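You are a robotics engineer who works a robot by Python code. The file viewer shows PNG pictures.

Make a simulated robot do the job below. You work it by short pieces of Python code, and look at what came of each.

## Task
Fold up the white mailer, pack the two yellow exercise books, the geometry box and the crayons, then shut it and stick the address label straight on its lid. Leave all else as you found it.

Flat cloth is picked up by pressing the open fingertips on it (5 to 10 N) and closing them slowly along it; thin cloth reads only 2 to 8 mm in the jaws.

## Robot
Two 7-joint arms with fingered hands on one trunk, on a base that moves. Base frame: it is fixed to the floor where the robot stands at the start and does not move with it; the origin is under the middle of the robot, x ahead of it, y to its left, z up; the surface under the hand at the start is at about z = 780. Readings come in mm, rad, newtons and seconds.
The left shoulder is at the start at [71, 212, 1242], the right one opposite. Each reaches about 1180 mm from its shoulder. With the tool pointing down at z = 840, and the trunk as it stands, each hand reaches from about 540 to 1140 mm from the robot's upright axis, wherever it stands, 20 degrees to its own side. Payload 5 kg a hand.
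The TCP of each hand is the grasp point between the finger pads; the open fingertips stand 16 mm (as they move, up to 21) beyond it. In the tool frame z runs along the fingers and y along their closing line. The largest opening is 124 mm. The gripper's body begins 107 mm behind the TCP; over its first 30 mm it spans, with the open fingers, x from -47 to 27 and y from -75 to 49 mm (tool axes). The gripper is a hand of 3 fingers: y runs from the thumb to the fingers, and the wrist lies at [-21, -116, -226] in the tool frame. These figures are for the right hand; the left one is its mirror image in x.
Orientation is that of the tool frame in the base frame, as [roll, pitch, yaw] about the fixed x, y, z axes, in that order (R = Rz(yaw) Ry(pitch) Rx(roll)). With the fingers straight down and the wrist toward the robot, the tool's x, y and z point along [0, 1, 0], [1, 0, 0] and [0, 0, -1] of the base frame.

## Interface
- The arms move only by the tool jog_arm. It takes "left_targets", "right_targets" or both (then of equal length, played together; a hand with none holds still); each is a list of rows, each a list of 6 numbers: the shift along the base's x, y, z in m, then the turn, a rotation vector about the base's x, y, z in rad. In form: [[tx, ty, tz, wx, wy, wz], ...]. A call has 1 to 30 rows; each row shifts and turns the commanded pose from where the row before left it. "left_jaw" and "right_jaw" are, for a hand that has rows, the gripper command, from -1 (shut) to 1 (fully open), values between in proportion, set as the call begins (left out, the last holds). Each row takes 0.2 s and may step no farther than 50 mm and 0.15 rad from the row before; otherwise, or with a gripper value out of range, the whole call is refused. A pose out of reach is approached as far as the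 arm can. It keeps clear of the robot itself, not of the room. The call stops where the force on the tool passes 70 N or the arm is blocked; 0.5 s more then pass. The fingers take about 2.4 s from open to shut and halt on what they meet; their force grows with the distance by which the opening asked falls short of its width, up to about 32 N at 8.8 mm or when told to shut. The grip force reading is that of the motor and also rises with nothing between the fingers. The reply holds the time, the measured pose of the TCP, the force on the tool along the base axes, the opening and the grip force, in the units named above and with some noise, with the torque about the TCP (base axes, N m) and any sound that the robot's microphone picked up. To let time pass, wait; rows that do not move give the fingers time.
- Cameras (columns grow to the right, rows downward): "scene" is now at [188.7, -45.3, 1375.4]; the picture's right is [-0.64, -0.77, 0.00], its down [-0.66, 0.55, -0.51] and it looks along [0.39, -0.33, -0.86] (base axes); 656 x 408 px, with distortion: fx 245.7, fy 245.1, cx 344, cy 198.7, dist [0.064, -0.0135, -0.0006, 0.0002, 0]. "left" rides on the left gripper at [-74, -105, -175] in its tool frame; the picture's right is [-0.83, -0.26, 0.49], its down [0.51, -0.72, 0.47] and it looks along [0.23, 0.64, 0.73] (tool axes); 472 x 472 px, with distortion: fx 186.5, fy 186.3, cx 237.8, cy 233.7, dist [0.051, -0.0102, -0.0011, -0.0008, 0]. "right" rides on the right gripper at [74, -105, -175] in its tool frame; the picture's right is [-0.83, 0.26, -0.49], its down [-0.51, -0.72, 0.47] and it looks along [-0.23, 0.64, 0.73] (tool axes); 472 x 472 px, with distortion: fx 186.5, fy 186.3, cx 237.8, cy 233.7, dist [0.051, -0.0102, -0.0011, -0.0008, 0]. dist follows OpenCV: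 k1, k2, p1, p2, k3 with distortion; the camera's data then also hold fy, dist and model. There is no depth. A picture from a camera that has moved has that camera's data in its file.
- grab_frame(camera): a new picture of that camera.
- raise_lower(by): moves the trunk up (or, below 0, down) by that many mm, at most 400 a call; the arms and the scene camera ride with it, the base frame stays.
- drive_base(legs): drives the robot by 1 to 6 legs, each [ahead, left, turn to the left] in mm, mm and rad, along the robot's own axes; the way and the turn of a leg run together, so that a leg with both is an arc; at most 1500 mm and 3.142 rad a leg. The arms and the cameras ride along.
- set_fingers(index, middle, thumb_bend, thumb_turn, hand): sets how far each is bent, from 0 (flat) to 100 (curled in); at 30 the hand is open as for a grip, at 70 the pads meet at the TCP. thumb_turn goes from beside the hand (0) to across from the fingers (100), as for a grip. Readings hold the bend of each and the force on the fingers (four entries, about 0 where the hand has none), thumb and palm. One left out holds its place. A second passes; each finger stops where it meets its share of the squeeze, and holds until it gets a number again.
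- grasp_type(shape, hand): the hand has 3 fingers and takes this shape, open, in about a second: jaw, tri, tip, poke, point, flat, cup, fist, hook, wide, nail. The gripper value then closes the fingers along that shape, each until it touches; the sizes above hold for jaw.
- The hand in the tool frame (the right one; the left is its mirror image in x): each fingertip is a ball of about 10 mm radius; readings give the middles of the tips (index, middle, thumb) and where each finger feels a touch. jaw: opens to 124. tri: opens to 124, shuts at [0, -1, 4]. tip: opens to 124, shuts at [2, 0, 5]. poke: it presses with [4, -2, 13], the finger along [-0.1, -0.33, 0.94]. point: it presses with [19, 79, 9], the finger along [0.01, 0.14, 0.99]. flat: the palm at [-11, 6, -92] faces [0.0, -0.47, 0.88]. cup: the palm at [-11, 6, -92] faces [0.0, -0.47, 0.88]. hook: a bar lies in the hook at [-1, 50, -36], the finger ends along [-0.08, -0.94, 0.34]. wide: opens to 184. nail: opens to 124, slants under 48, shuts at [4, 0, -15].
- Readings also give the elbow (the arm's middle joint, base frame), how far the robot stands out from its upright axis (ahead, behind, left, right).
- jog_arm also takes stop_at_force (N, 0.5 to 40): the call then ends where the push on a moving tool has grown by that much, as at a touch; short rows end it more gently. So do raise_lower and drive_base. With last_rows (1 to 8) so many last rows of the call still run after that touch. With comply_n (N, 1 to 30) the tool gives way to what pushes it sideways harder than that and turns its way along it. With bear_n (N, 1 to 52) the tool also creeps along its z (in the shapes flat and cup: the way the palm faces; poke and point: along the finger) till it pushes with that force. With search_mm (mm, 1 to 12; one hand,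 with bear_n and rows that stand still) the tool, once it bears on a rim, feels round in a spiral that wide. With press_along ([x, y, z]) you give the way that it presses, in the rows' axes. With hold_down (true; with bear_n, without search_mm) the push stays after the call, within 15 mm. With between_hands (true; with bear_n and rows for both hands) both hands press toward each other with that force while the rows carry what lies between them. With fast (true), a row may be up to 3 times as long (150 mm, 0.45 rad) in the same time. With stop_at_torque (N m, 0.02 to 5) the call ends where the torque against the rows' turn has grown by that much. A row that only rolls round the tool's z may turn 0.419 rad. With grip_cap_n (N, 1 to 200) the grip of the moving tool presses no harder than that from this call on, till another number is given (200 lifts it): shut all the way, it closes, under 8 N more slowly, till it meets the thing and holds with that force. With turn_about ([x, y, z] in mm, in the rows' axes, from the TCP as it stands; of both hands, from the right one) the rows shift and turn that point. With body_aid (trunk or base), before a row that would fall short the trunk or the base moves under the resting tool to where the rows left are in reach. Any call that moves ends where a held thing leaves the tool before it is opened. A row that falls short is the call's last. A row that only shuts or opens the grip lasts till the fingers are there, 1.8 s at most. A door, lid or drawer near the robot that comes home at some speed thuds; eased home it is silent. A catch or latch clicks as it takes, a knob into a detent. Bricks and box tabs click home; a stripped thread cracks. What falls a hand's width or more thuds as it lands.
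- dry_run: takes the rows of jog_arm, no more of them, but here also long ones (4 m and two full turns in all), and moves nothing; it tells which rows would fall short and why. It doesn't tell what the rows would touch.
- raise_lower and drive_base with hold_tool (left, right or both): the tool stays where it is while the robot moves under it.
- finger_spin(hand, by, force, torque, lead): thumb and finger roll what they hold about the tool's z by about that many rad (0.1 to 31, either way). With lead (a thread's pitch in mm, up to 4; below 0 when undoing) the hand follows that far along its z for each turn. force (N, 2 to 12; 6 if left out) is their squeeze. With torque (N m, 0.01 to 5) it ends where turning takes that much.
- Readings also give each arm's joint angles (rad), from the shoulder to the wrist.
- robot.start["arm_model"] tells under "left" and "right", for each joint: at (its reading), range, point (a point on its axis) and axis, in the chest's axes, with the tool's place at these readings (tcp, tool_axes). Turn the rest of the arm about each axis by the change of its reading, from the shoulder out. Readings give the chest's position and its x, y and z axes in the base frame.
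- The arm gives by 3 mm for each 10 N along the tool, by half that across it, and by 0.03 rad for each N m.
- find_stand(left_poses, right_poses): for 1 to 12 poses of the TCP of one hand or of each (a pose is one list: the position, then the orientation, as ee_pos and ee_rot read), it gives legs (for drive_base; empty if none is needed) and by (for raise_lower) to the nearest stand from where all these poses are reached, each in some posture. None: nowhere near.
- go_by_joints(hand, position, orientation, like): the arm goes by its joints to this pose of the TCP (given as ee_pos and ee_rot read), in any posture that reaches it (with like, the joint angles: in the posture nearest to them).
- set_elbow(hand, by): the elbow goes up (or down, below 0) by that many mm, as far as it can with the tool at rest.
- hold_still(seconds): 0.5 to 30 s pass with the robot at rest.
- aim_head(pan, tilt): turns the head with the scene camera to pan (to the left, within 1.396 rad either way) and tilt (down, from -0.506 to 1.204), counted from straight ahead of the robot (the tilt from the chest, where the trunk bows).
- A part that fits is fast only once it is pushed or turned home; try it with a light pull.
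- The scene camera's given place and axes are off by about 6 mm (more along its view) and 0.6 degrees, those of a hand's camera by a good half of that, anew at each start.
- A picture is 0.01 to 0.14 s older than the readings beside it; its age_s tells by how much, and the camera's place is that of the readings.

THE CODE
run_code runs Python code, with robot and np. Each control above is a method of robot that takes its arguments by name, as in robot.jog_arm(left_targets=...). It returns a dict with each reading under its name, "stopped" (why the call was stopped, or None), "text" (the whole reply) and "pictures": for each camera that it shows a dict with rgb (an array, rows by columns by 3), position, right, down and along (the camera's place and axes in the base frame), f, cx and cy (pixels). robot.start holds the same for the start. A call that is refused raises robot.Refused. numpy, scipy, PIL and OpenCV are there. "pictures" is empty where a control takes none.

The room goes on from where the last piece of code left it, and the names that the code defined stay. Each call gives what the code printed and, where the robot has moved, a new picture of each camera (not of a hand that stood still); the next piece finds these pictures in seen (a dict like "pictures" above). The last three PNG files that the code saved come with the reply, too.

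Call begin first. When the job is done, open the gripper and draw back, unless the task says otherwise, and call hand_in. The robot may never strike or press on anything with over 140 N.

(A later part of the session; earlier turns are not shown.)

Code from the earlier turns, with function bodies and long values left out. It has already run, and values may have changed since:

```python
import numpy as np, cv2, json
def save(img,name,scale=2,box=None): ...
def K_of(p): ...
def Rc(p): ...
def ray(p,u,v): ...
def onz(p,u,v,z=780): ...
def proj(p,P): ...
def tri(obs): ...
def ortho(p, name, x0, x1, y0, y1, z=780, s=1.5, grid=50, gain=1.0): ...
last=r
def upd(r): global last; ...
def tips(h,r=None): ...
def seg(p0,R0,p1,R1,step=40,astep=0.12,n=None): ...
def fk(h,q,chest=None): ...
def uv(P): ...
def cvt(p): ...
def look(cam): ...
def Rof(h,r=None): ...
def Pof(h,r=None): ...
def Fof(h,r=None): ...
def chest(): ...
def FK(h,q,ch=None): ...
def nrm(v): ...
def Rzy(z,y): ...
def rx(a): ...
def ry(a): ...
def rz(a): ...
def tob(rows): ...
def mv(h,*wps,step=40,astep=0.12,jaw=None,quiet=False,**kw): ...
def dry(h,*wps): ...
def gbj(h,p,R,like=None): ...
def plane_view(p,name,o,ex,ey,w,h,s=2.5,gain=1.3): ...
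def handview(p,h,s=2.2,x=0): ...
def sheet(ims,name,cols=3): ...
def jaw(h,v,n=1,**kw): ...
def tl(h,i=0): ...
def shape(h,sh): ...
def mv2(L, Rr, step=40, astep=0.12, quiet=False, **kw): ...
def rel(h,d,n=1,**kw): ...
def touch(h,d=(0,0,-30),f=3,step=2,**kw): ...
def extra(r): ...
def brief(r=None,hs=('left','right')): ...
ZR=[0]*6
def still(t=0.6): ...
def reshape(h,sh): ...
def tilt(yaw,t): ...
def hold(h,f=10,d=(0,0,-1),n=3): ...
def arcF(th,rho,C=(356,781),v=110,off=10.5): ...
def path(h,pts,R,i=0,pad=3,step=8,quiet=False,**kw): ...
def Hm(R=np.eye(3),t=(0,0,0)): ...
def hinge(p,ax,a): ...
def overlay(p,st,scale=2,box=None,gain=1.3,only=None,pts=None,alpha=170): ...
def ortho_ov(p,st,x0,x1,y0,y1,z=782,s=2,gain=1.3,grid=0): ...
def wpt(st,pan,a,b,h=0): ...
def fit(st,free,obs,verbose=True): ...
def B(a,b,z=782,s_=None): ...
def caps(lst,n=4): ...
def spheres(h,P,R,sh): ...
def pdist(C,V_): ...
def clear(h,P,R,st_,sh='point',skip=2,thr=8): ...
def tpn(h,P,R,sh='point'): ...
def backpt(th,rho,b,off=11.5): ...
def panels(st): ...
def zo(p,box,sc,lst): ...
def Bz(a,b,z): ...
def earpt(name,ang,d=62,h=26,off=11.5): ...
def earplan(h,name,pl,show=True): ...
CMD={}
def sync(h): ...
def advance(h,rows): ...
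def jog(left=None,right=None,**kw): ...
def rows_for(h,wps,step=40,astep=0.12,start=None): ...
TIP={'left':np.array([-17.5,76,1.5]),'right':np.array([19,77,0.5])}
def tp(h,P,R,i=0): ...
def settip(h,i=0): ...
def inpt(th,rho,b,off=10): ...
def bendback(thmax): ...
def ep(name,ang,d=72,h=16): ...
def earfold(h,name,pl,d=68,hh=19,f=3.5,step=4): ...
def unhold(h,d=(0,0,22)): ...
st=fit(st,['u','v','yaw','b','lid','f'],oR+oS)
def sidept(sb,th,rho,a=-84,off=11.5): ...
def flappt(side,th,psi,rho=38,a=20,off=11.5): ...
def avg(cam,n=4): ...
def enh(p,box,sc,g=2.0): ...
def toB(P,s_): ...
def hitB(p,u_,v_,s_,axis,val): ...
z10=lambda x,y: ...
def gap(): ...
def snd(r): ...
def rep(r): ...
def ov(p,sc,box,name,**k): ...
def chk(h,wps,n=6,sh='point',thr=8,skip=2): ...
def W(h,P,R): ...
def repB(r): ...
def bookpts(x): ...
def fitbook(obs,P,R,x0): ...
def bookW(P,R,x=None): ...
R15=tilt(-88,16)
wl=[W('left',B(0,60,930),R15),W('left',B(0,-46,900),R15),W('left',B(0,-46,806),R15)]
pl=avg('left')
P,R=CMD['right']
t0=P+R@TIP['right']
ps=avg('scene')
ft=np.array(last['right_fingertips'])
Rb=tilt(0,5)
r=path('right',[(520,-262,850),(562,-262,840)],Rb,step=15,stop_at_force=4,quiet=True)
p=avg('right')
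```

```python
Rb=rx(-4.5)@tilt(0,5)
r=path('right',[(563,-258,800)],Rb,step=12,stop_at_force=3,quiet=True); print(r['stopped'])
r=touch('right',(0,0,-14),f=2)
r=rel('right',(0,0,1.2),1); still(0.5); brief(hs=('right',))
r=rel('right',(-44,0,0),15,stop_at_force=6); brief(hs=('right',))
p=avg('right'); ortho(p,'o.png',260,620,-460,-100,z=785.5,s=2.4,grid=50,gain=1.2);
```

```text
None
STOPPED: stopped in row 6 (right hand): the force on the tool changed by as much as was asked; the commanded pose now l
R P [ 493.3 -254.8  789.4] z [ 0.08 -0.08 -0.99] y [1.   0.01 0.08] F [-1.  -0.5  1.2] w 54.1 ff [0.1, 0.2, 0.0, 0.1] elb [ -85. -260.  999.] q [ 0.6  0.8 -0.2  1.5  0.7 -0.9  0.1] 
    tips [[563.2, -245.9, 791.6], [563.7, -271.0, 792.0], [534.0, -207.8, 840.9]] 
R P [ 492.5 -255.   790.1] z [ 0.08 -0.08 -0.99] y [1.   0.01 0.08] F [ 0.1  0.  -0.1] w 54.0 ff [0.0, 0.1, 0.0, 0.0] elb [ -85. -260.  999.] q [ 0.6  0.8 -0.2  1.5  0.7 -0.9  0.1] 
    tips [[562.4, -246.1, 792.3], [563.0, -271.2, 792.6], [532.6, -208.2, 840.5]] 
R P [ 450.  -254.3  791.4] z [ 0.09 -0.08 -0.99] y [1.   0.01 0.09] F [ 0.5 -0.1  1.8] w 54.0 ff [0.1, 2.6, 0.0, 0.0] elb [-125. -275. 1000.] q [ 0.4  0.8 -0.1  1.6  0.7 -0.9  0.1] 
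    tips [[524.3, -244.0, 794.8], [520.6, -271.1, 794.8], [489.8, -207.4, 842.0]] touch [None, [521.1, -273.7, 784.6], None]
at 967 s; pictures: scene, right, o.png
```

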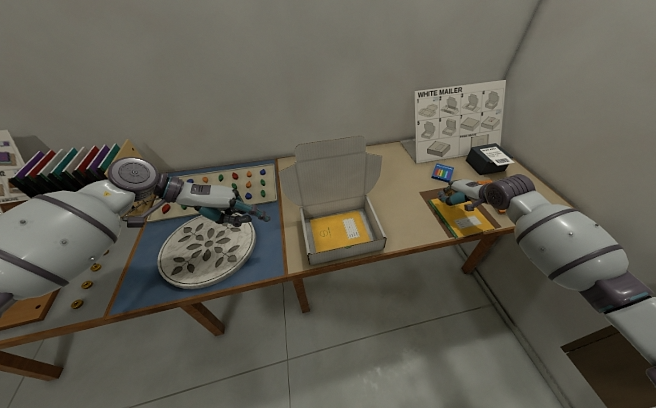

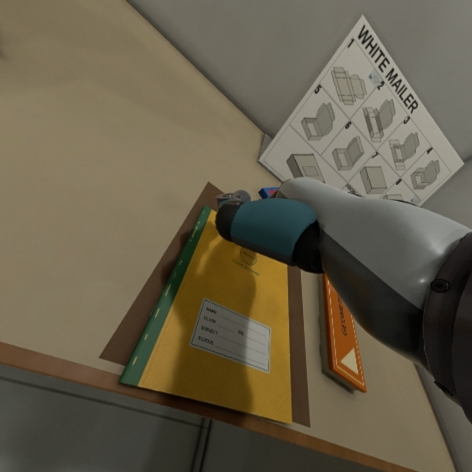

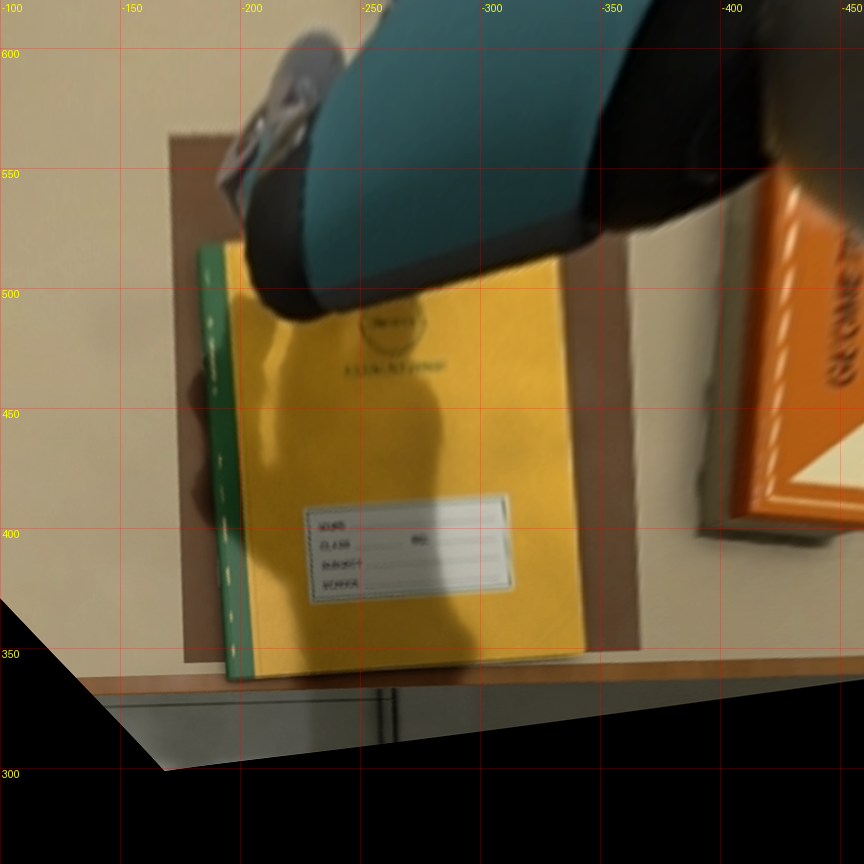

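```python
r=rel('right',(0,0,10),2); still(0.5); sync('right')
ft=np.array(last['right_fingertips']); TIP['right']=(ft[0]+ft[1])/2; print(ft)
Rb=rx(-4.5)@tilt(0,-3)
r=path('right',[(541,-258,806),(541,-258,795)],Rb,step=6,stop_at_force=3,quiet=True); print(r['stopped'])
r=jog(right=[ZR]*4,bear_n=3,press_along=[0,0,-1]); brief(hs=('right',))
r=jog(right=[[-0.003,0,0,0,0,0]]*12+[ZR]*2,bear_n=3,press_along=[0,0,-1]); brief(hs=('right',))
p=avg('right'); ortho(p,'o.png',260,620,-460,-100,z=785.5,s=2.4,grid=50,gain=1.2);
```

```text
[[  8.3  65.8   6.2]
 [-15.3  70.3   4.7]
 [ 42.9  45.6 -50.8]]
None
R P [ 472.8 -254.1  797.5] z [-0.05 -0.08 -1.  ] y [ 1.   -0.   -0.05] F [0.1 0.  0.1] w 54.3 ff [0.1, 0.6, 0.0, 0.1] elb [ -74. -269. 1010.] q [ 0.6  0.8 -0.2  1.5  0.7 -1.1  0.1] 
    tips [[540.2, -246.3, 788.4], [542.9, -270.4, 790.8], [519.9, -206.8, 843.0]] touch [None, [543.9, -265.8, 779.2], None]
R P [ 436.3 -253.   797.8] z [-0.05 -0.08 -1.  ] y [ 1.   -0.   -0.05] F [-0.7  0.3  2.9] w 54.2 ff [0.1, 1.4, 0.0, 0.0] elb [-109. -282. 1012.] q [ 0.5  0.9 -0.1  1.6  0.7 -1.1  0.1] 
    tips [[506.7, -243.9, 789.9], [511.4, -266.3, 791.8], [483.5, -205.9, 843.5]] touch [None, [513.9, -259.8, 780.0], None]
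at 975 s; pictures: scene, right, o.png
```

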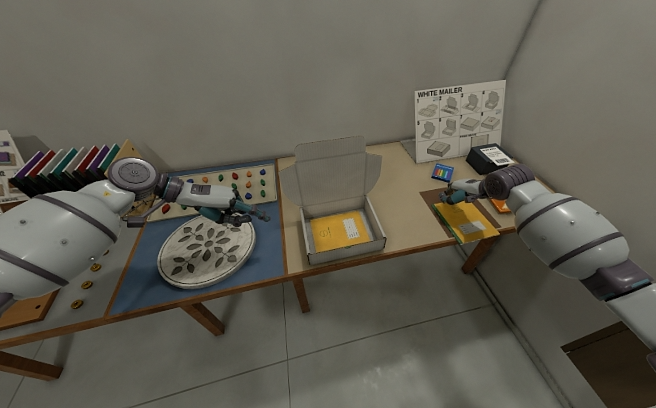

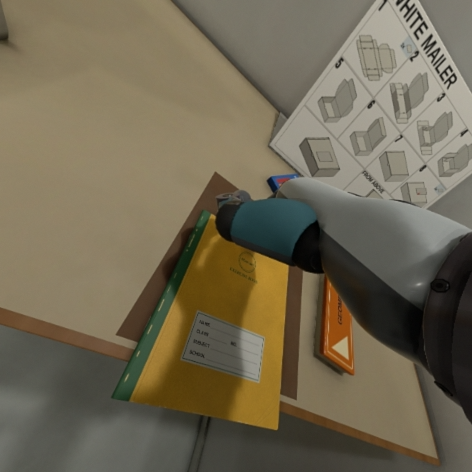

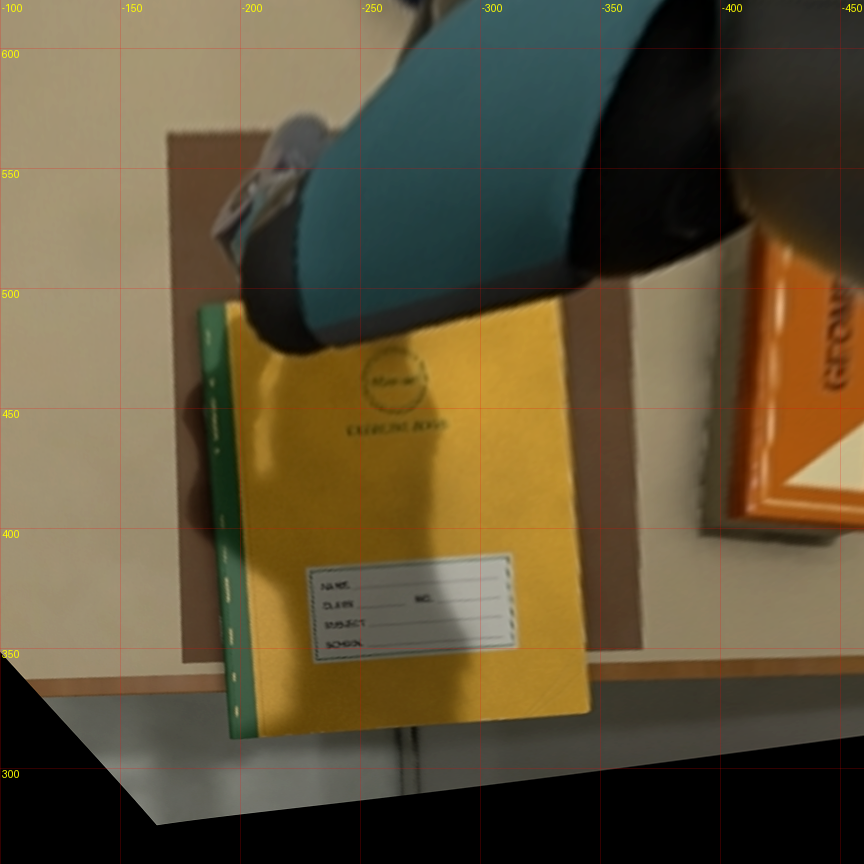

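```python
r=jog(right=[[-0.0031,0,0,0,0,0]]*12+[ZR]*2,bear_n=3,press_along=[0,0,-1]); brief(hs=('right',))
r=unhold('right',(3,0,20)); sync('right')
r=mv('right',(np.array([400,-250,860]),tilt(0,0)),step=20,stop_at_force=5)
r=shape('right','jaw')
p=avg('right'); ortho(p,'o.png',240,600,-460,-100,z=785.5,s=2.4,grid=50,gain=1.2);
```

```text
R P [ 399.3 -254.7  797.3] z [-0.04 -0.08 -1.  ] y [ 1.   -0.   -0.04] F [ 1.2 -0.   4.4] w 54.3 ff [0.0, 6.1, 0.1, 0.0] elb [-150. -295. 1021.] q [ 0.4  0.9 -0.1  1.7  0.7 -1.1  0.2] 
    tips [[469.6, -245.5, 790.0], [457.2, -271.7, 790.0], [446.0, -207.5, 843.3]] touch [None, [456.8, -266.8, 779.8], None]
R P [ 400.2 -249.8  860.5] z [-0.  0. -1.] y [ 1.  0. -0.] F [-0.1  0.4  0.4] w 54.3 ff [0.0, 0.0, 0.1, 0.1] elb [-156. -312. 1044.] q [ 0.4  0.9  0.   1.8  0.9 -1.1  0.2] 
    tips [[470.8, -240.1, 856.5], [471.5, -264.3, 855.6], [445.3, -206.3, 910.4]]
at 983 s; pictures: scene, right, o.png
```

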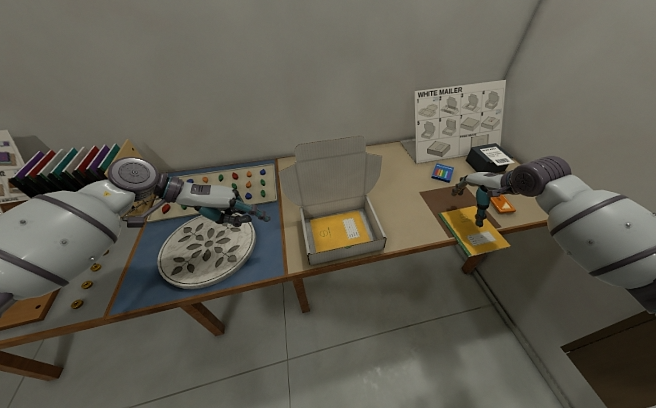

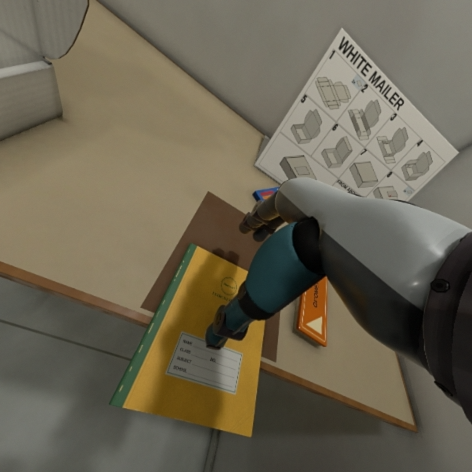

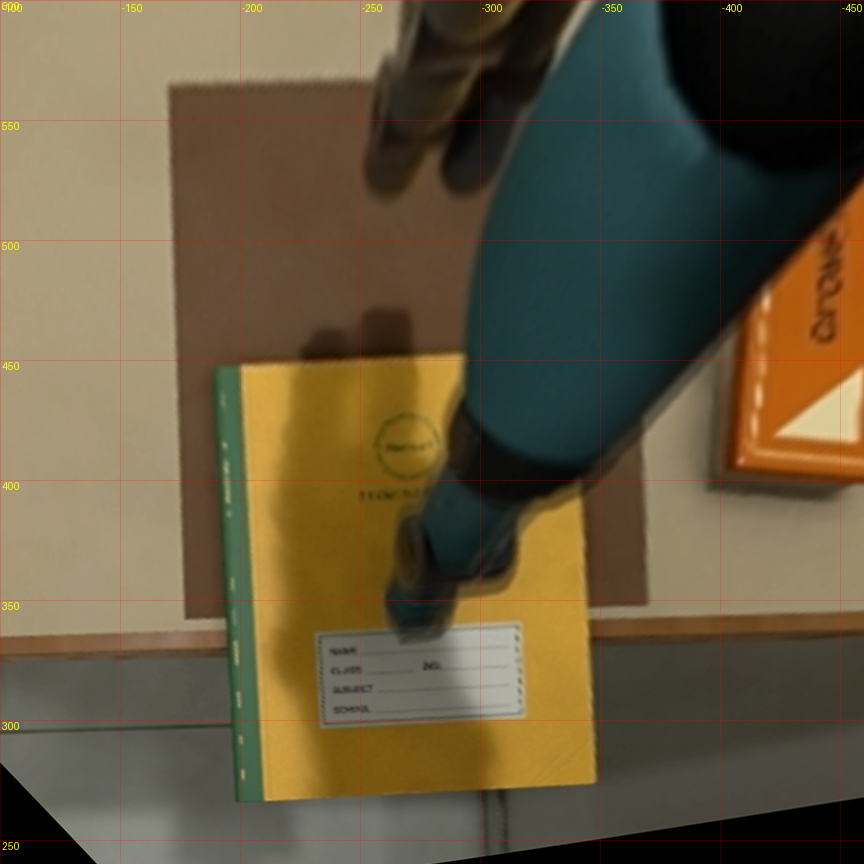

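```python
sync('right')
by=2.9; d=np.array([np.cos(np.radians(by)),np.sin(np.radians(by)),0]); rt=np.array([d[1],-d[0],0])
G=np.array([270,-273,783.3])+d*18; Rg=tilt(by,90)
w1=[(np.array([340,-215,885]),tilt(-5,22)),(np.array([235,-250,860]),tilt(0,55)),(G-d*75+[0,0,18],tilt(by,85)),(G-d*52,Rg)]
dry('right',*w1)
r=mv('right',w1[0],step=25,jaw=-0.2,stop_at_force=8)
r=mv('right',*w1[1:],step=25,stop_at_force=6); still(0.5); sync('right')
if not r['stopped']:
    r=mv('right',(G,Rg),step=5,stop_at_force=3)
p=avg('right'); save(p['rgb'],'r.png',2)
```

```text
every row is in reach
R P [ 338.9 -215.3  885.8] z [ 0.37 -0.03 -0.93] y [ 0.92 -0.09  0.38] F [-0.8  0.   1. ] w 49.6 ff [0.1, 0.1, 0.0, 0.0] elb [-292. -250.  981.] q [-0.   0.7  0.3  2.1  0.5 -0.8  0.3] 
    tips [[373.0, -210.7, 893.3], [370.9, -233.0, 895.3], [307.1, -213.3, 868.9]] 
R P [ 237.1 -274.6  783.6] z [ 1.    0.05 -0.  ] y [0. 0. 1.] F [ 0.4 -0.1  0.3] w 49.6 ff [0.1, 0.0, 0.0, 0.1] elb [-319. -180.  933.] q [-0.1  0.6  0.1  1.3  0.4  1.3  0.3] 
    tips [[242.5, -266.6, 817.5], [241.7, -289.1, 818.2], [240.8, -275.3, 747.8]] 
R P [ 286.7 -271.1  783.8] z [ 1.    0.05 -0.  ] y [ 0.   -0.01  1.  ] F [-0.4  0.2  0.6] w 49.6 ff [0.0, 0.0, 0.0, 0.1] elb [-275. -179.  924.] q [0.  0.6 0.1 1.2 0.4 1.2 0.3] 
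    tips [[292.0, -263.4, 817.8], [291.3, -285.8, 818.3], [290.4, -271.6, 748.0]]
at 999 s; pictures: scene, right, r.png
```

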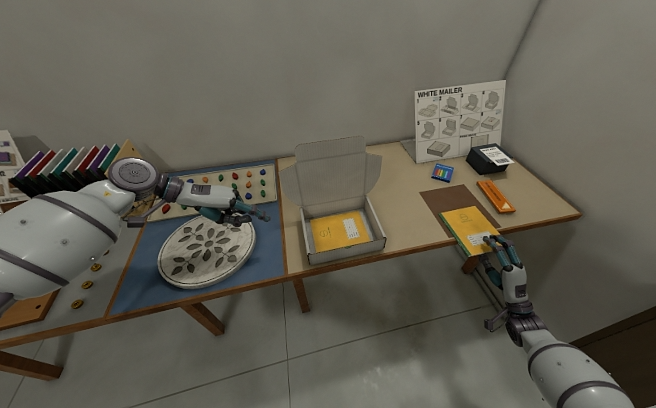

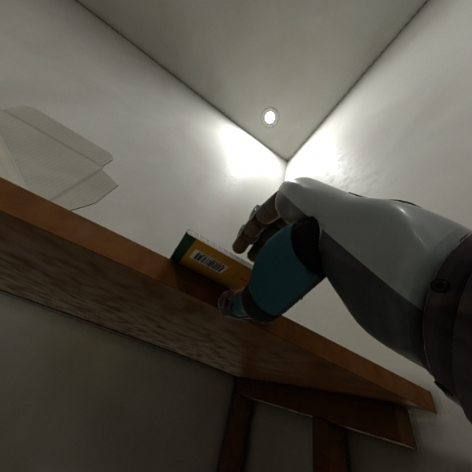

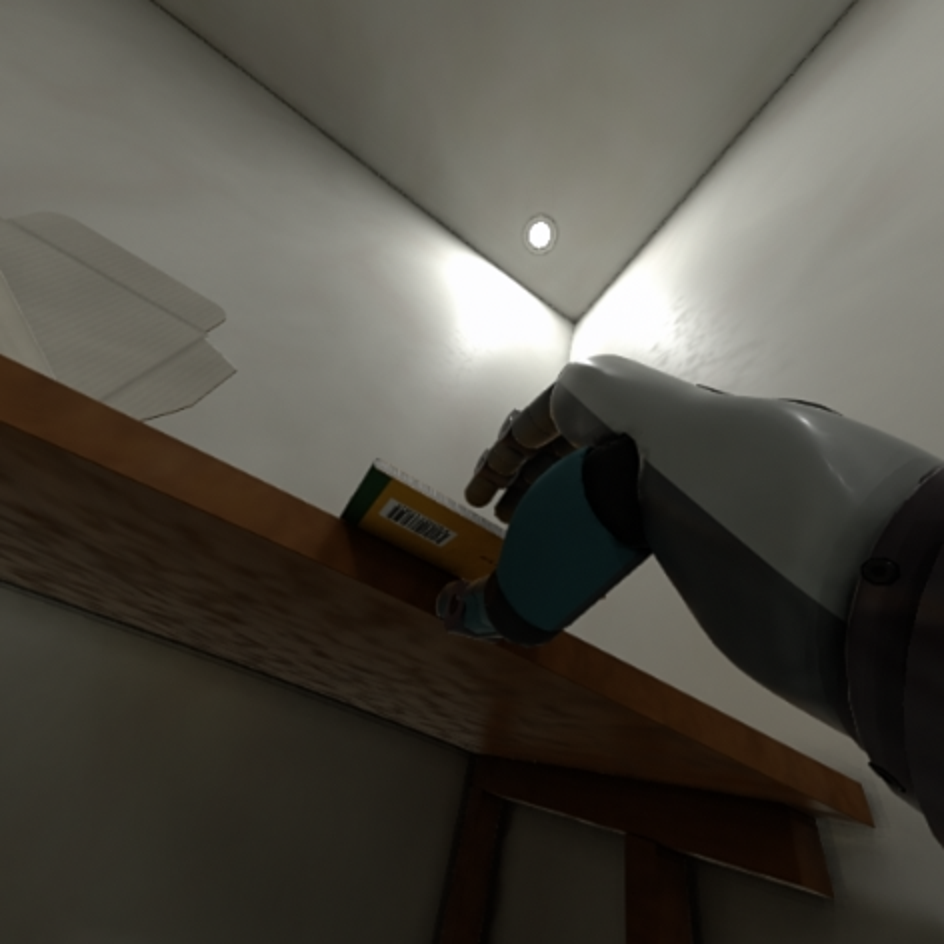

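```python
r=jaw('right',-0.72,n=2); still(0.5)
r=jaw('right',-1,n=3); still(0.6); brief(hs=('right',))
r=rel('right',(0,0,30),5,stop_at_force=5)
r=mv('right',(np.array([295,-170,950]),Rg),step=15,stop_at_force=6); still(0.5)
print(last['right_fingertips'],last['right_touch'],last['right_ft_torque'])
ps=avg('scene'); save(ps['rgb'],'s.png',5,box=(380,150,540,310))
p=avg('right'); save(p['rgb'],'r.png',3,box=(100,150,340,390))
```

```text
R P [ 286.5 -271.2  783.8] z [1.   0.05 0.  ] y [-0.   -0.01  1.  ] F [-0.1 -0.3 -0.1] w 0.7 ff [19.5, 9.3, 29.1, 0.1] elb [-279. -179.  921.] q [0.  0.6 0.1 1.2 0.4 1.2 0.3] 
    tips [[291.1, -263.3, 792.5], [292.3, -285.7, 792.5], [289.4, -270.9, 773.6]] touch [[290.6, -263.4, 786.1], [291.1, -285.8, 785.0], [289.2, -270.9, 779.2]]
R P [ 293.6 -171.   949.8] z [1.   0.05 0.  ] y [-0.   -0.01  1.  ] F [-0.9 -0.5 -0.7] w 0.2 ff [20.1, 9.4, 30.6, 0.0] elb [-358. -167.  940.] q [-0.2  0.5  0.2  1.8  0.5  0.8  0.1] 
    tips [[298.4, -163.8, 957.7], [297.8, -185.7, 958.9], [296.7, -170.6, 939.6]] touch [[297.2, -164.4, 951.5], [297.5, -186.5, 952.2], [298.0, -170.7, 946.0]]
[[7.0, 7.8, 5.1], [-14.9, 9.2, 3.5], [0.1, -10.2, 3.0]] [[7.2, 2.5, 3.9], [-14.7, 2.0, 3.1], [-0.4, -3.8, 3.7]] [0.04, 0.08, 0.0]
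at 1013 s; pictures: scene, right, s.png, r.png
```

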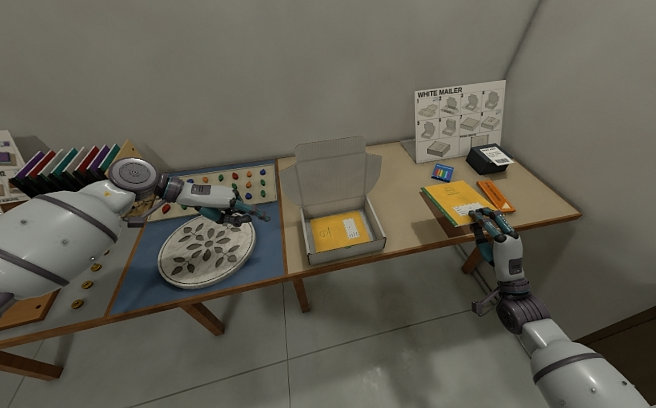

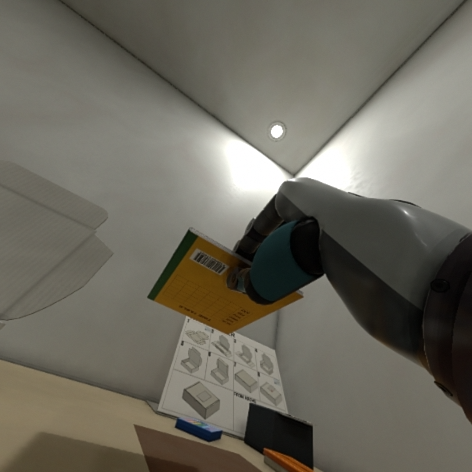

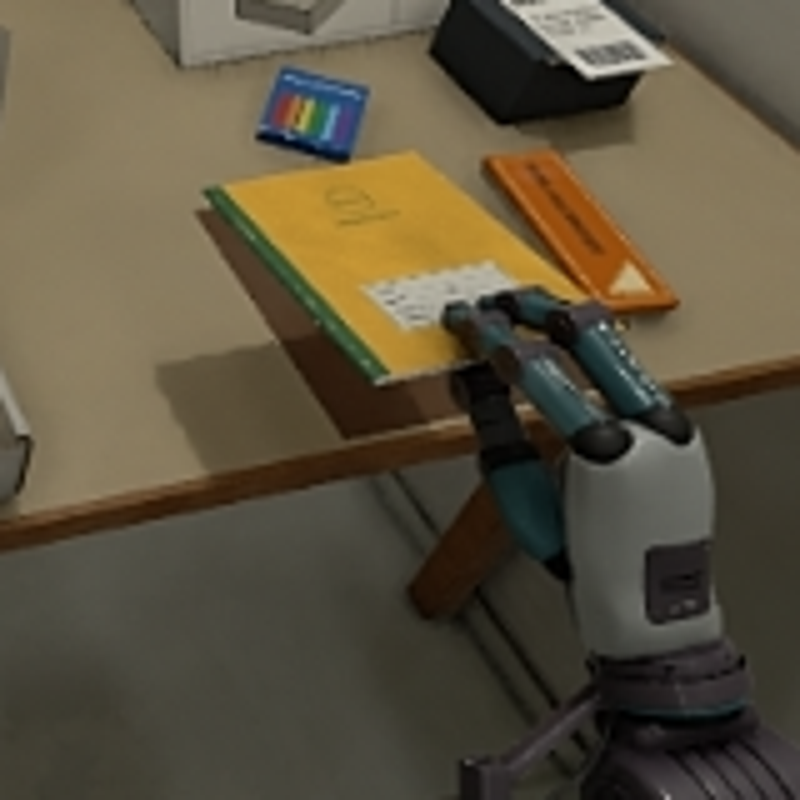

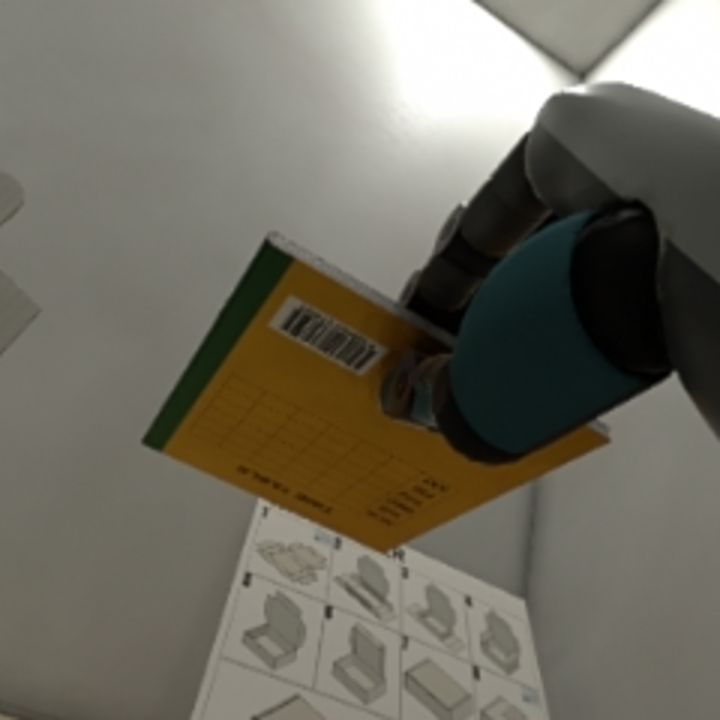

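```python
sync('right')
P,R=Pof('right'),Rof('right')
c=lambda x,y:(100+x/3,150+y/3); s_=lambda x,y:(380+x/5,150+y/5)
obs=[(p,'NLb',*c(266,240)),(p,'FLb',*c(143,443)),(p,'FRb',*c(384,551)),(p,'NRb',*c(611,441)),(ps,'FLt',*s_(203,190)),(ps,'FRt',*s_(415,151)),(ps,'NLt',*s_(372,378))]
xb=fitbook(obs,P,R,[0,-1,71,0,0,0])
bp=bookpts(xb); fe=(bp['FLb']+bp['FRb'])/2; print(fe)
Rp=tilt(91.8-np.degrees(xb[4]),60)
Pp=B(2,98,783)-Rp@fe; print(Pp,toB(Pp,st),bookW(Pp,Rp))
w2=[(np.array([310,-70,985]),tilt(12,78)),(np.array([350,20,995]),tilt(55,66)),(np.array([415,70,990]),tilt(88,60)),(np.array([Pp[0],Pp[1],985]),Rp)]
for P_,R_ in w2: print(bookW(P_,R_))
dry('right',*w2)
```

```text
[-0.9 -0.3 70.4] [ 7.8 -0.6  0.6] [-1.   0.8 -0.2 -0.5 -0.5  0.2  0.1  0.6  1.2  0.4  0.6  1.2  0.9  1.1  1. ]
[ -2.342 -24.784 158.448]
[437.745 153.697 883.687] [  0.902 -26.845 101.687] {'NLb': array([-72., -44., 112.]), 'NRb': array([ 76., -45., 111.]), 'FRb': array([76., 98.,  1.]), 'FLb': array([-72.,  98.,   1.])}
{'NLb': array([-165., -177.,  207.]), 'NRb': array([-141., -324.,  206.]), 'FRb': array([  26., -295.,  145.]), 'FLb': array([   2., -149.,  146.])}
{'NLb': array([-160., -128.,  221.]), 'NRb': array([ -43., -218.,  220.]), 'FRb': array([ 50., -97., 126.]), 'FLb': array([-67.,  -6., 126.])}
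{'NLb': array([ -99., -121.,  218.]), 'NRb': array([  49., -133.,  217.]), 'FRb': array([ 60.,   9., 107.]), 'FLb': array([-88.,  21., 108.])}
{'NLb': array([-72., -44., 213.]), 'NRb': array([ 76., -45., 212.]), 'FRb': array([ 76.,  98., 102.]), 'FLb': array([-72.,  98., 103.])}
every row is in reach
at 1013 s; pictures: scene
```

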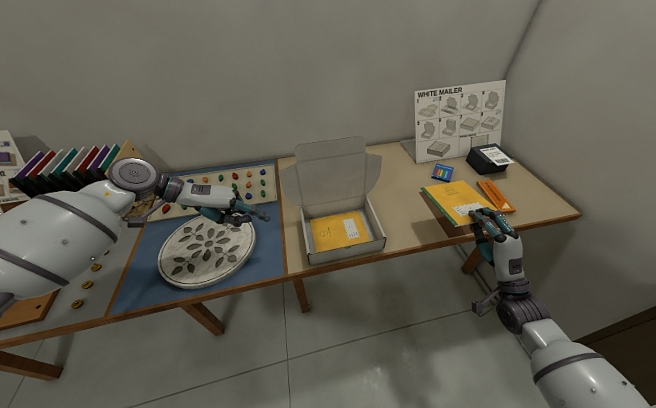

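```python
Pp=B(2,86,788)-Rp@fe
w2[-1]=(np.array([Pp[0],Pp[1],985]),Rp)
r=mv('right',w2[0],step=20,astep=0.07,stop_at_force=5)
if not r['stopped']: r=mv('right',w2[1],step=20,astep=0.07,stop_at_force=5)
if not r['stopped']: r=mv('right',*w2[2:],step=20,astep=0.07,stop_at_force=5)
still(0.5); sync('right')
r=mv('right',(Pp+[0,0,30],Rp),step=10,stop_at_force=3,quiet=True); print(r['stopped'])
ps=avg('scene'); save(ps['rgb'],'s.png',5,box=(270,120,450,300))
p=avg('right'); save(p['rgb'],'r.png',2)
```

```text
R P [309.2 -67.  985.2] z [ 0.96  0.2  -0.21] y [0.21 0.05 0.98] F [-0.2  0.8 -0.3] w 0.1 ff [19.8, 10.5, 31.2, 0.1] elb [-365. -193.  957.] q [-0.2  0.6  0.1  2.1  0.5  0.5  0.1] 
    tips [[313.5, -57.2, 992.1], [317.5, -80.5, 993.5], [310.1, -66.3, 973.4]] touch [[311.5, -57.3, 986.6], [315.5, -80.2, 985.7], [311.7, -65.7, 980.5]]
R P [351.1  23.3 995.4] z [ 0.53  0.75 -0.41] y [0.23 0.33 0.91] F [-0.5  0.3 -1.7] w 0.2 ff [19.7, 9.9, 30.4, 0.1] elb [-164. -360. 1124.] q [ 0.3  1.2 -0.5  1.9  0.3  0.7  0.8] 
    tips [[348.3, 34.6, 1000.9], [367.3, 20.4, 1002.4], [349.8, 22.5, 983.7]] touch [[346.7, 32.5, 995.5], [365.8, 17.7, 996.3], [351.0, 25.9, 990.4]]
R P [438.5 143.7 985.8] z [-0.03  0.87 -0.5 ] y [-0.03  0.5   0.87] F [ 0.3  0.4 -1.8] w 0.5 ff [21.6, 9.3, 31.8, 0.0] elb [  57. -246. 1076.] q [ 1.1  0.8 -1.   1.3 -0.3  1.2  1.4] 
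    tips [[430.8, 151.8, 989.8], [453.9, 151.7, 991.1], [439.2, 141.2, 975.0]] touch [[431.9, 147.6, 985.8], [452.9, 147.2, 984.9], [438.5, 145.4, 980.1]]
None
at 1032 s; pictures: scene, right, s.png, r.png
```

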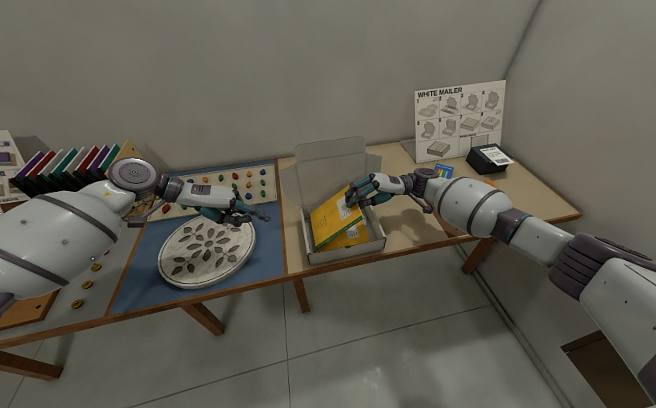

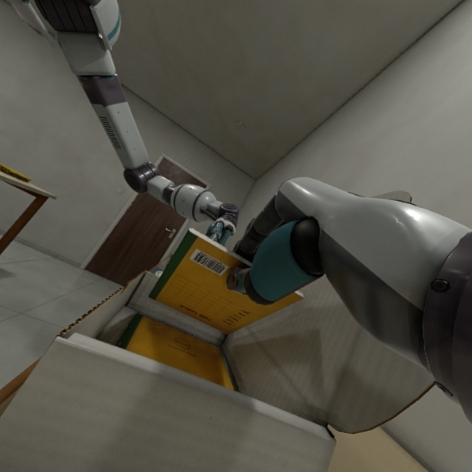

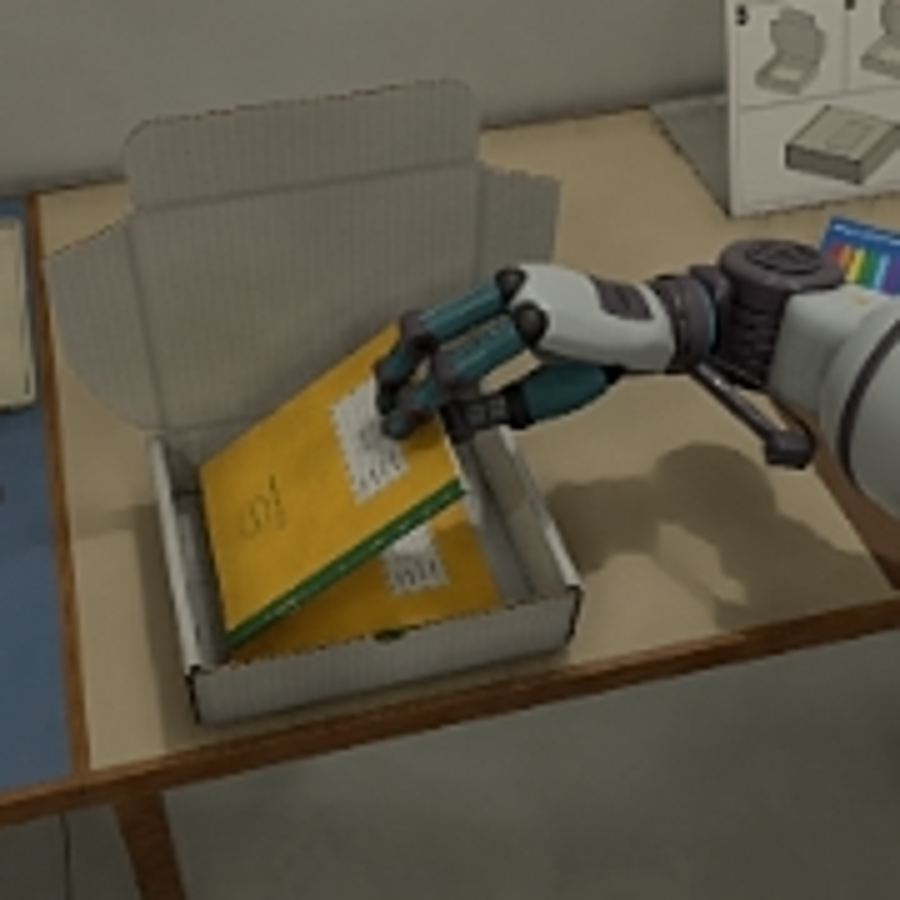

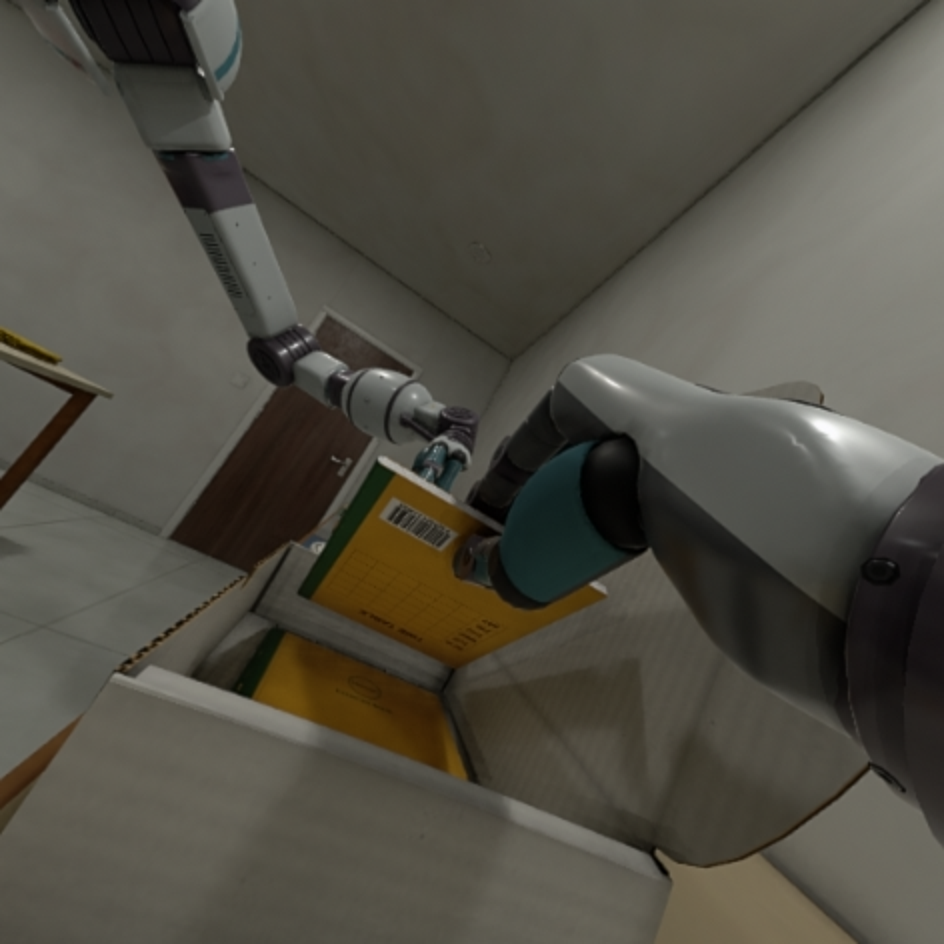

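```python
r=mv('right',(Pp+[0,0,-2],Rp),step=3,stop_at_force=2.5,quiet=True); print(r['stopped'])
r=rel('right',(0,-4,-6),3,stop_at_force=4)
for j in (-0.85,-0.65,-0.45):
    r=jaw('right',j,n=1)
still(0.5); sync('right'); brief(hs=('right',))
TIP['right']=np.array(last['right_fingertips'][2]); th0=np.array(tips('right')[2]); print(toB(th0,st))
r=path('right',[th0+[0,-3,-4],th0+[0,-8,-12]],[tilt(92,48),tilt(90,36)],step=4,stop_at_force=4)
r=jaw('right',-0.15,n=1); still(0.5); brief(hs=('right',)); print(toB(np.array(tips('right')[2]),st),snd(r))
ps=avg('scene'); save(ps['rgb'],'s.png',5,box=(270,120,450,300))
p=avg('right'); save(p['rgb'],'r.png',2)
```

```text
None
R P [438.2 138.8 880.6] z [-0.04  0.87 -0.5 ] y [-0.02  0.5   0.87] F [-0.7 -0.  -0.4] w 33.4 ff [0.1, 0.0, 0.5, 0.0] elb [  65. -211. 1039.] q [ 1.   0.7 -1.   1.1 -0.4  1.4  1.2] 
    tips [[429.2, 155.6, 900.6], [453.7, 157.1, 900.9], [438.6, 126.9, 852.2]] touch [None, None, [438.2, 131.4, 861.4]]
[  0.94  -53.699  70.209]
R P [438.6 141.3 859.5] z [ 0.    0.59 -0.81] y [-0.    0.81  0.59] F [-0.2 -0.3 -0.5] w 34.9 ff [0.0, 0.0, 0.5, 0.0] elb [  66. -254. 1099.] q [ 1.2  0.8 -1.2  1.4 -0.6  1.   1.4] 
    tips [[430.2, 165.0, 870.7], [454.7, 165.7, 870.9], [438.5, 119.5, 840.0]] touch [None, None, [437.6, 121.7, 851.1]]
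R P [438.6 140.9 859.5] z [ 0.    0.59 -0.81] y [-0.    0.81  0.59] F [ 0.2 -0.4 -0.3] w 52.9 ff [0.0, 0.0, 0.6, 0.1] elb [  69. -254. 1099.] q [ 1.2  0.8 -1.2  1.4 -0.6  1.   1.4] 
    tips [[428.6, 173.2, 876.9], [454.4, 172.3, 876.4], [438.5, 111.8, 832.9]] touch [None, None, [439.4, 118.1, 841.7]]
[  0.316 -68.781  50.89 ] []
at 1044 s; pictures: scene, right, s.png, r.png
```

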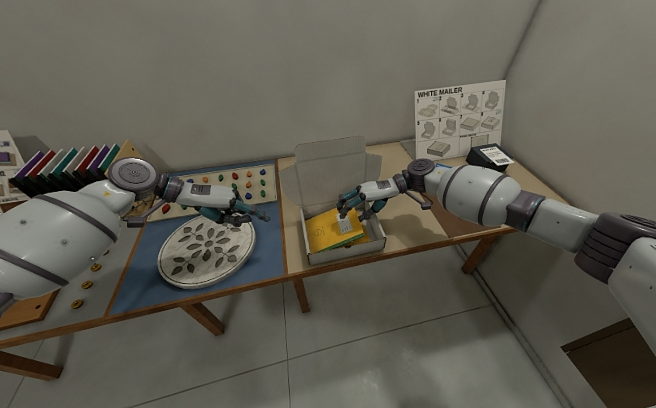

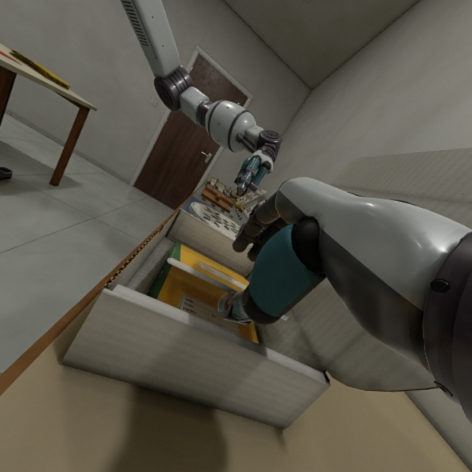

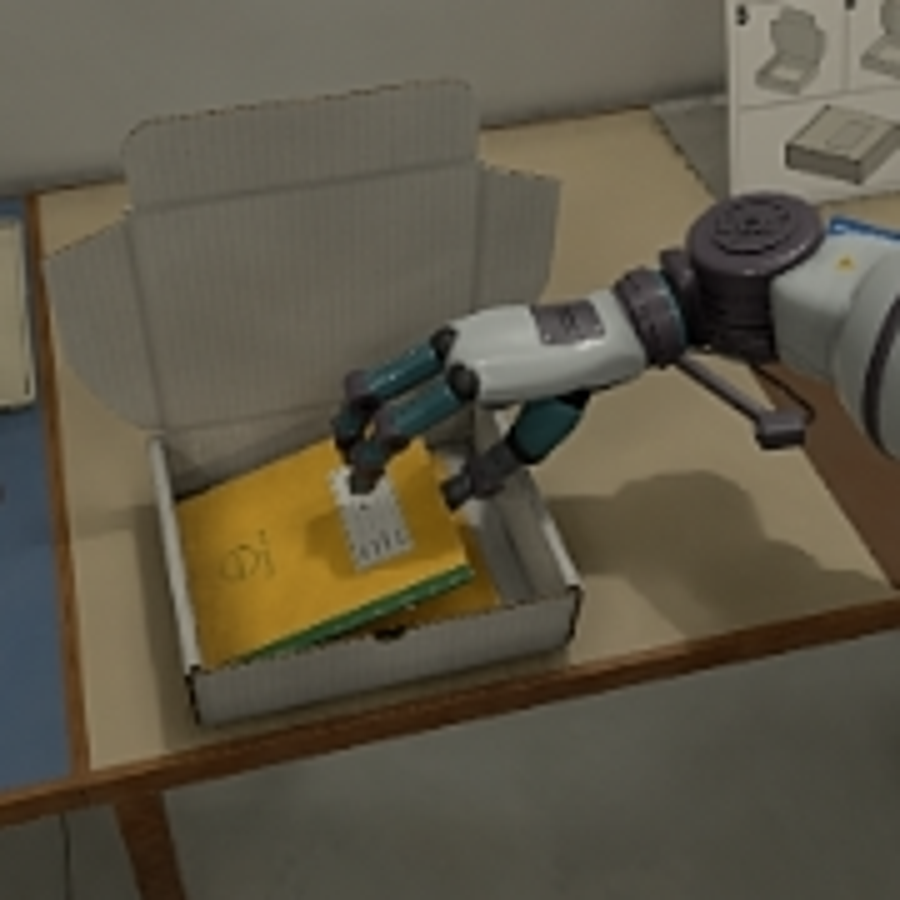

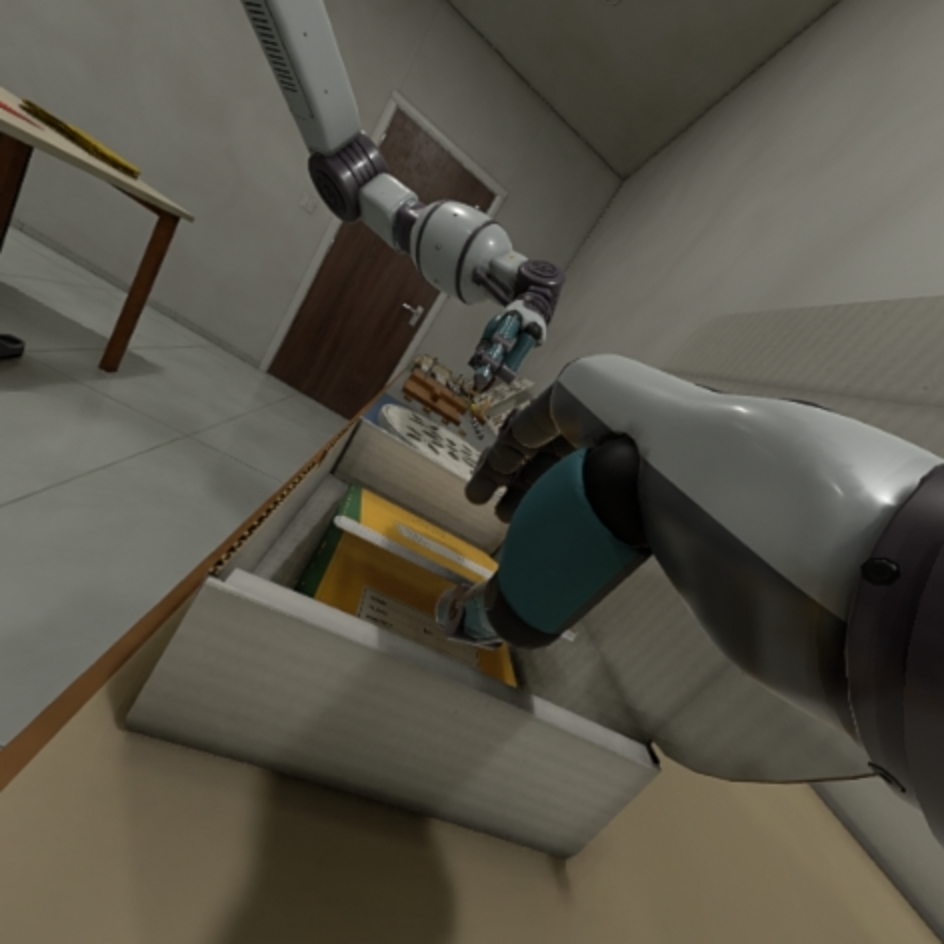

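```python
sync('right'); TIP['right']=np.array(last['right_fingertips'][2]); th0=np.array(tips('right')[2])
r=path('right',[th0+[0,-1.5,-12],th0+[0,-4,-26]],[tilt(90,27),tilt(88,18)],step=2,stop_at_force=3)
print(toB(np.array(tips('right')[2]),st),snd(r))
th0=np.array(tips('right')[2]); sync('right')
r=path('right',[th0+[0,-2,-4],th0+[0,-9,-3]],[tilt(88,16),tilt(88,14)],step=1.2,stop_at_force=3)
print(toB(np.array(tips('right')[2]),st),snd(r))
r=rel('right',(0,0,30),6,stop_at_force=3); print(snd(r))
r=mv('right',(np.array([440,110,930]),tilt(85,5)),step=20,stop_at_force=4)
p=avg('right'); save(p['rgb'],'r.png',2)
ortho(p,'o.png',300,580,20,340,z=793,s=2.6,grid=50,gain=1.2);
ps=avg('scene'); ov(ps,5,(270,120,450,300),'s.png')
```

```text
R P [440.5 142.  825. ] z [ 0.    0.31 -0.95] y [0.04 0.95 0.31] F [-0.1 -0.8 -0.6] w 51.9 ff [0.1, 0.1, 0.7, 0.0] elb [  95. -259. 1133.] q [ 1.3  0.8 -1.4  1.5 -0.9  0.9  1.7] 
    tips [[432.1, 178.5, 831.5], [458.5, 176.6, 831.1], [438.7, 106.1, 808.8]] touch [None, None, [438.0, 111.2, 821.0]]
[  0.336 -74.464  26.833] []
R P [439.7 135.3 819.9] z [ 0.01  0.24 -0.97] y [0.03 0.97 0.24] F [-0.  -0.2  0. ] w 51.6 ff [0.1, 0.0, 0.0, 0.0] elb [  98. -258. 1141.] q [ 1.3  0.8 -1.4  1.5 -1.   0.9  1.8] 
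    tips [[431.0, 172.1, 823.9], [457.3, 170.3, 823.8], [438.2, 98.3, 806.2]] 
[ -0.341 -82.238  24.212] []
[]
R P [439.6 112.4 929.5] z [ 0.01  0.09 -1.  ] y [0.08 0.99 0.09] F [-0.8  0.2  0.2] w 51.6 ff [0.1, 0.0, 0.0, 0.0] elb [  98. -287. 1213.] q [ 1.5  0.9 -1.5  1.7 -1.2  0.9  2.1] 
    tips [[432.8, 149.8, 927.7], [459.1, 146.7, 927.9], [436.2, 73.9, 921.7]]
at 1057 s; pictures: scene, right, r.png, o.png, s.png
```

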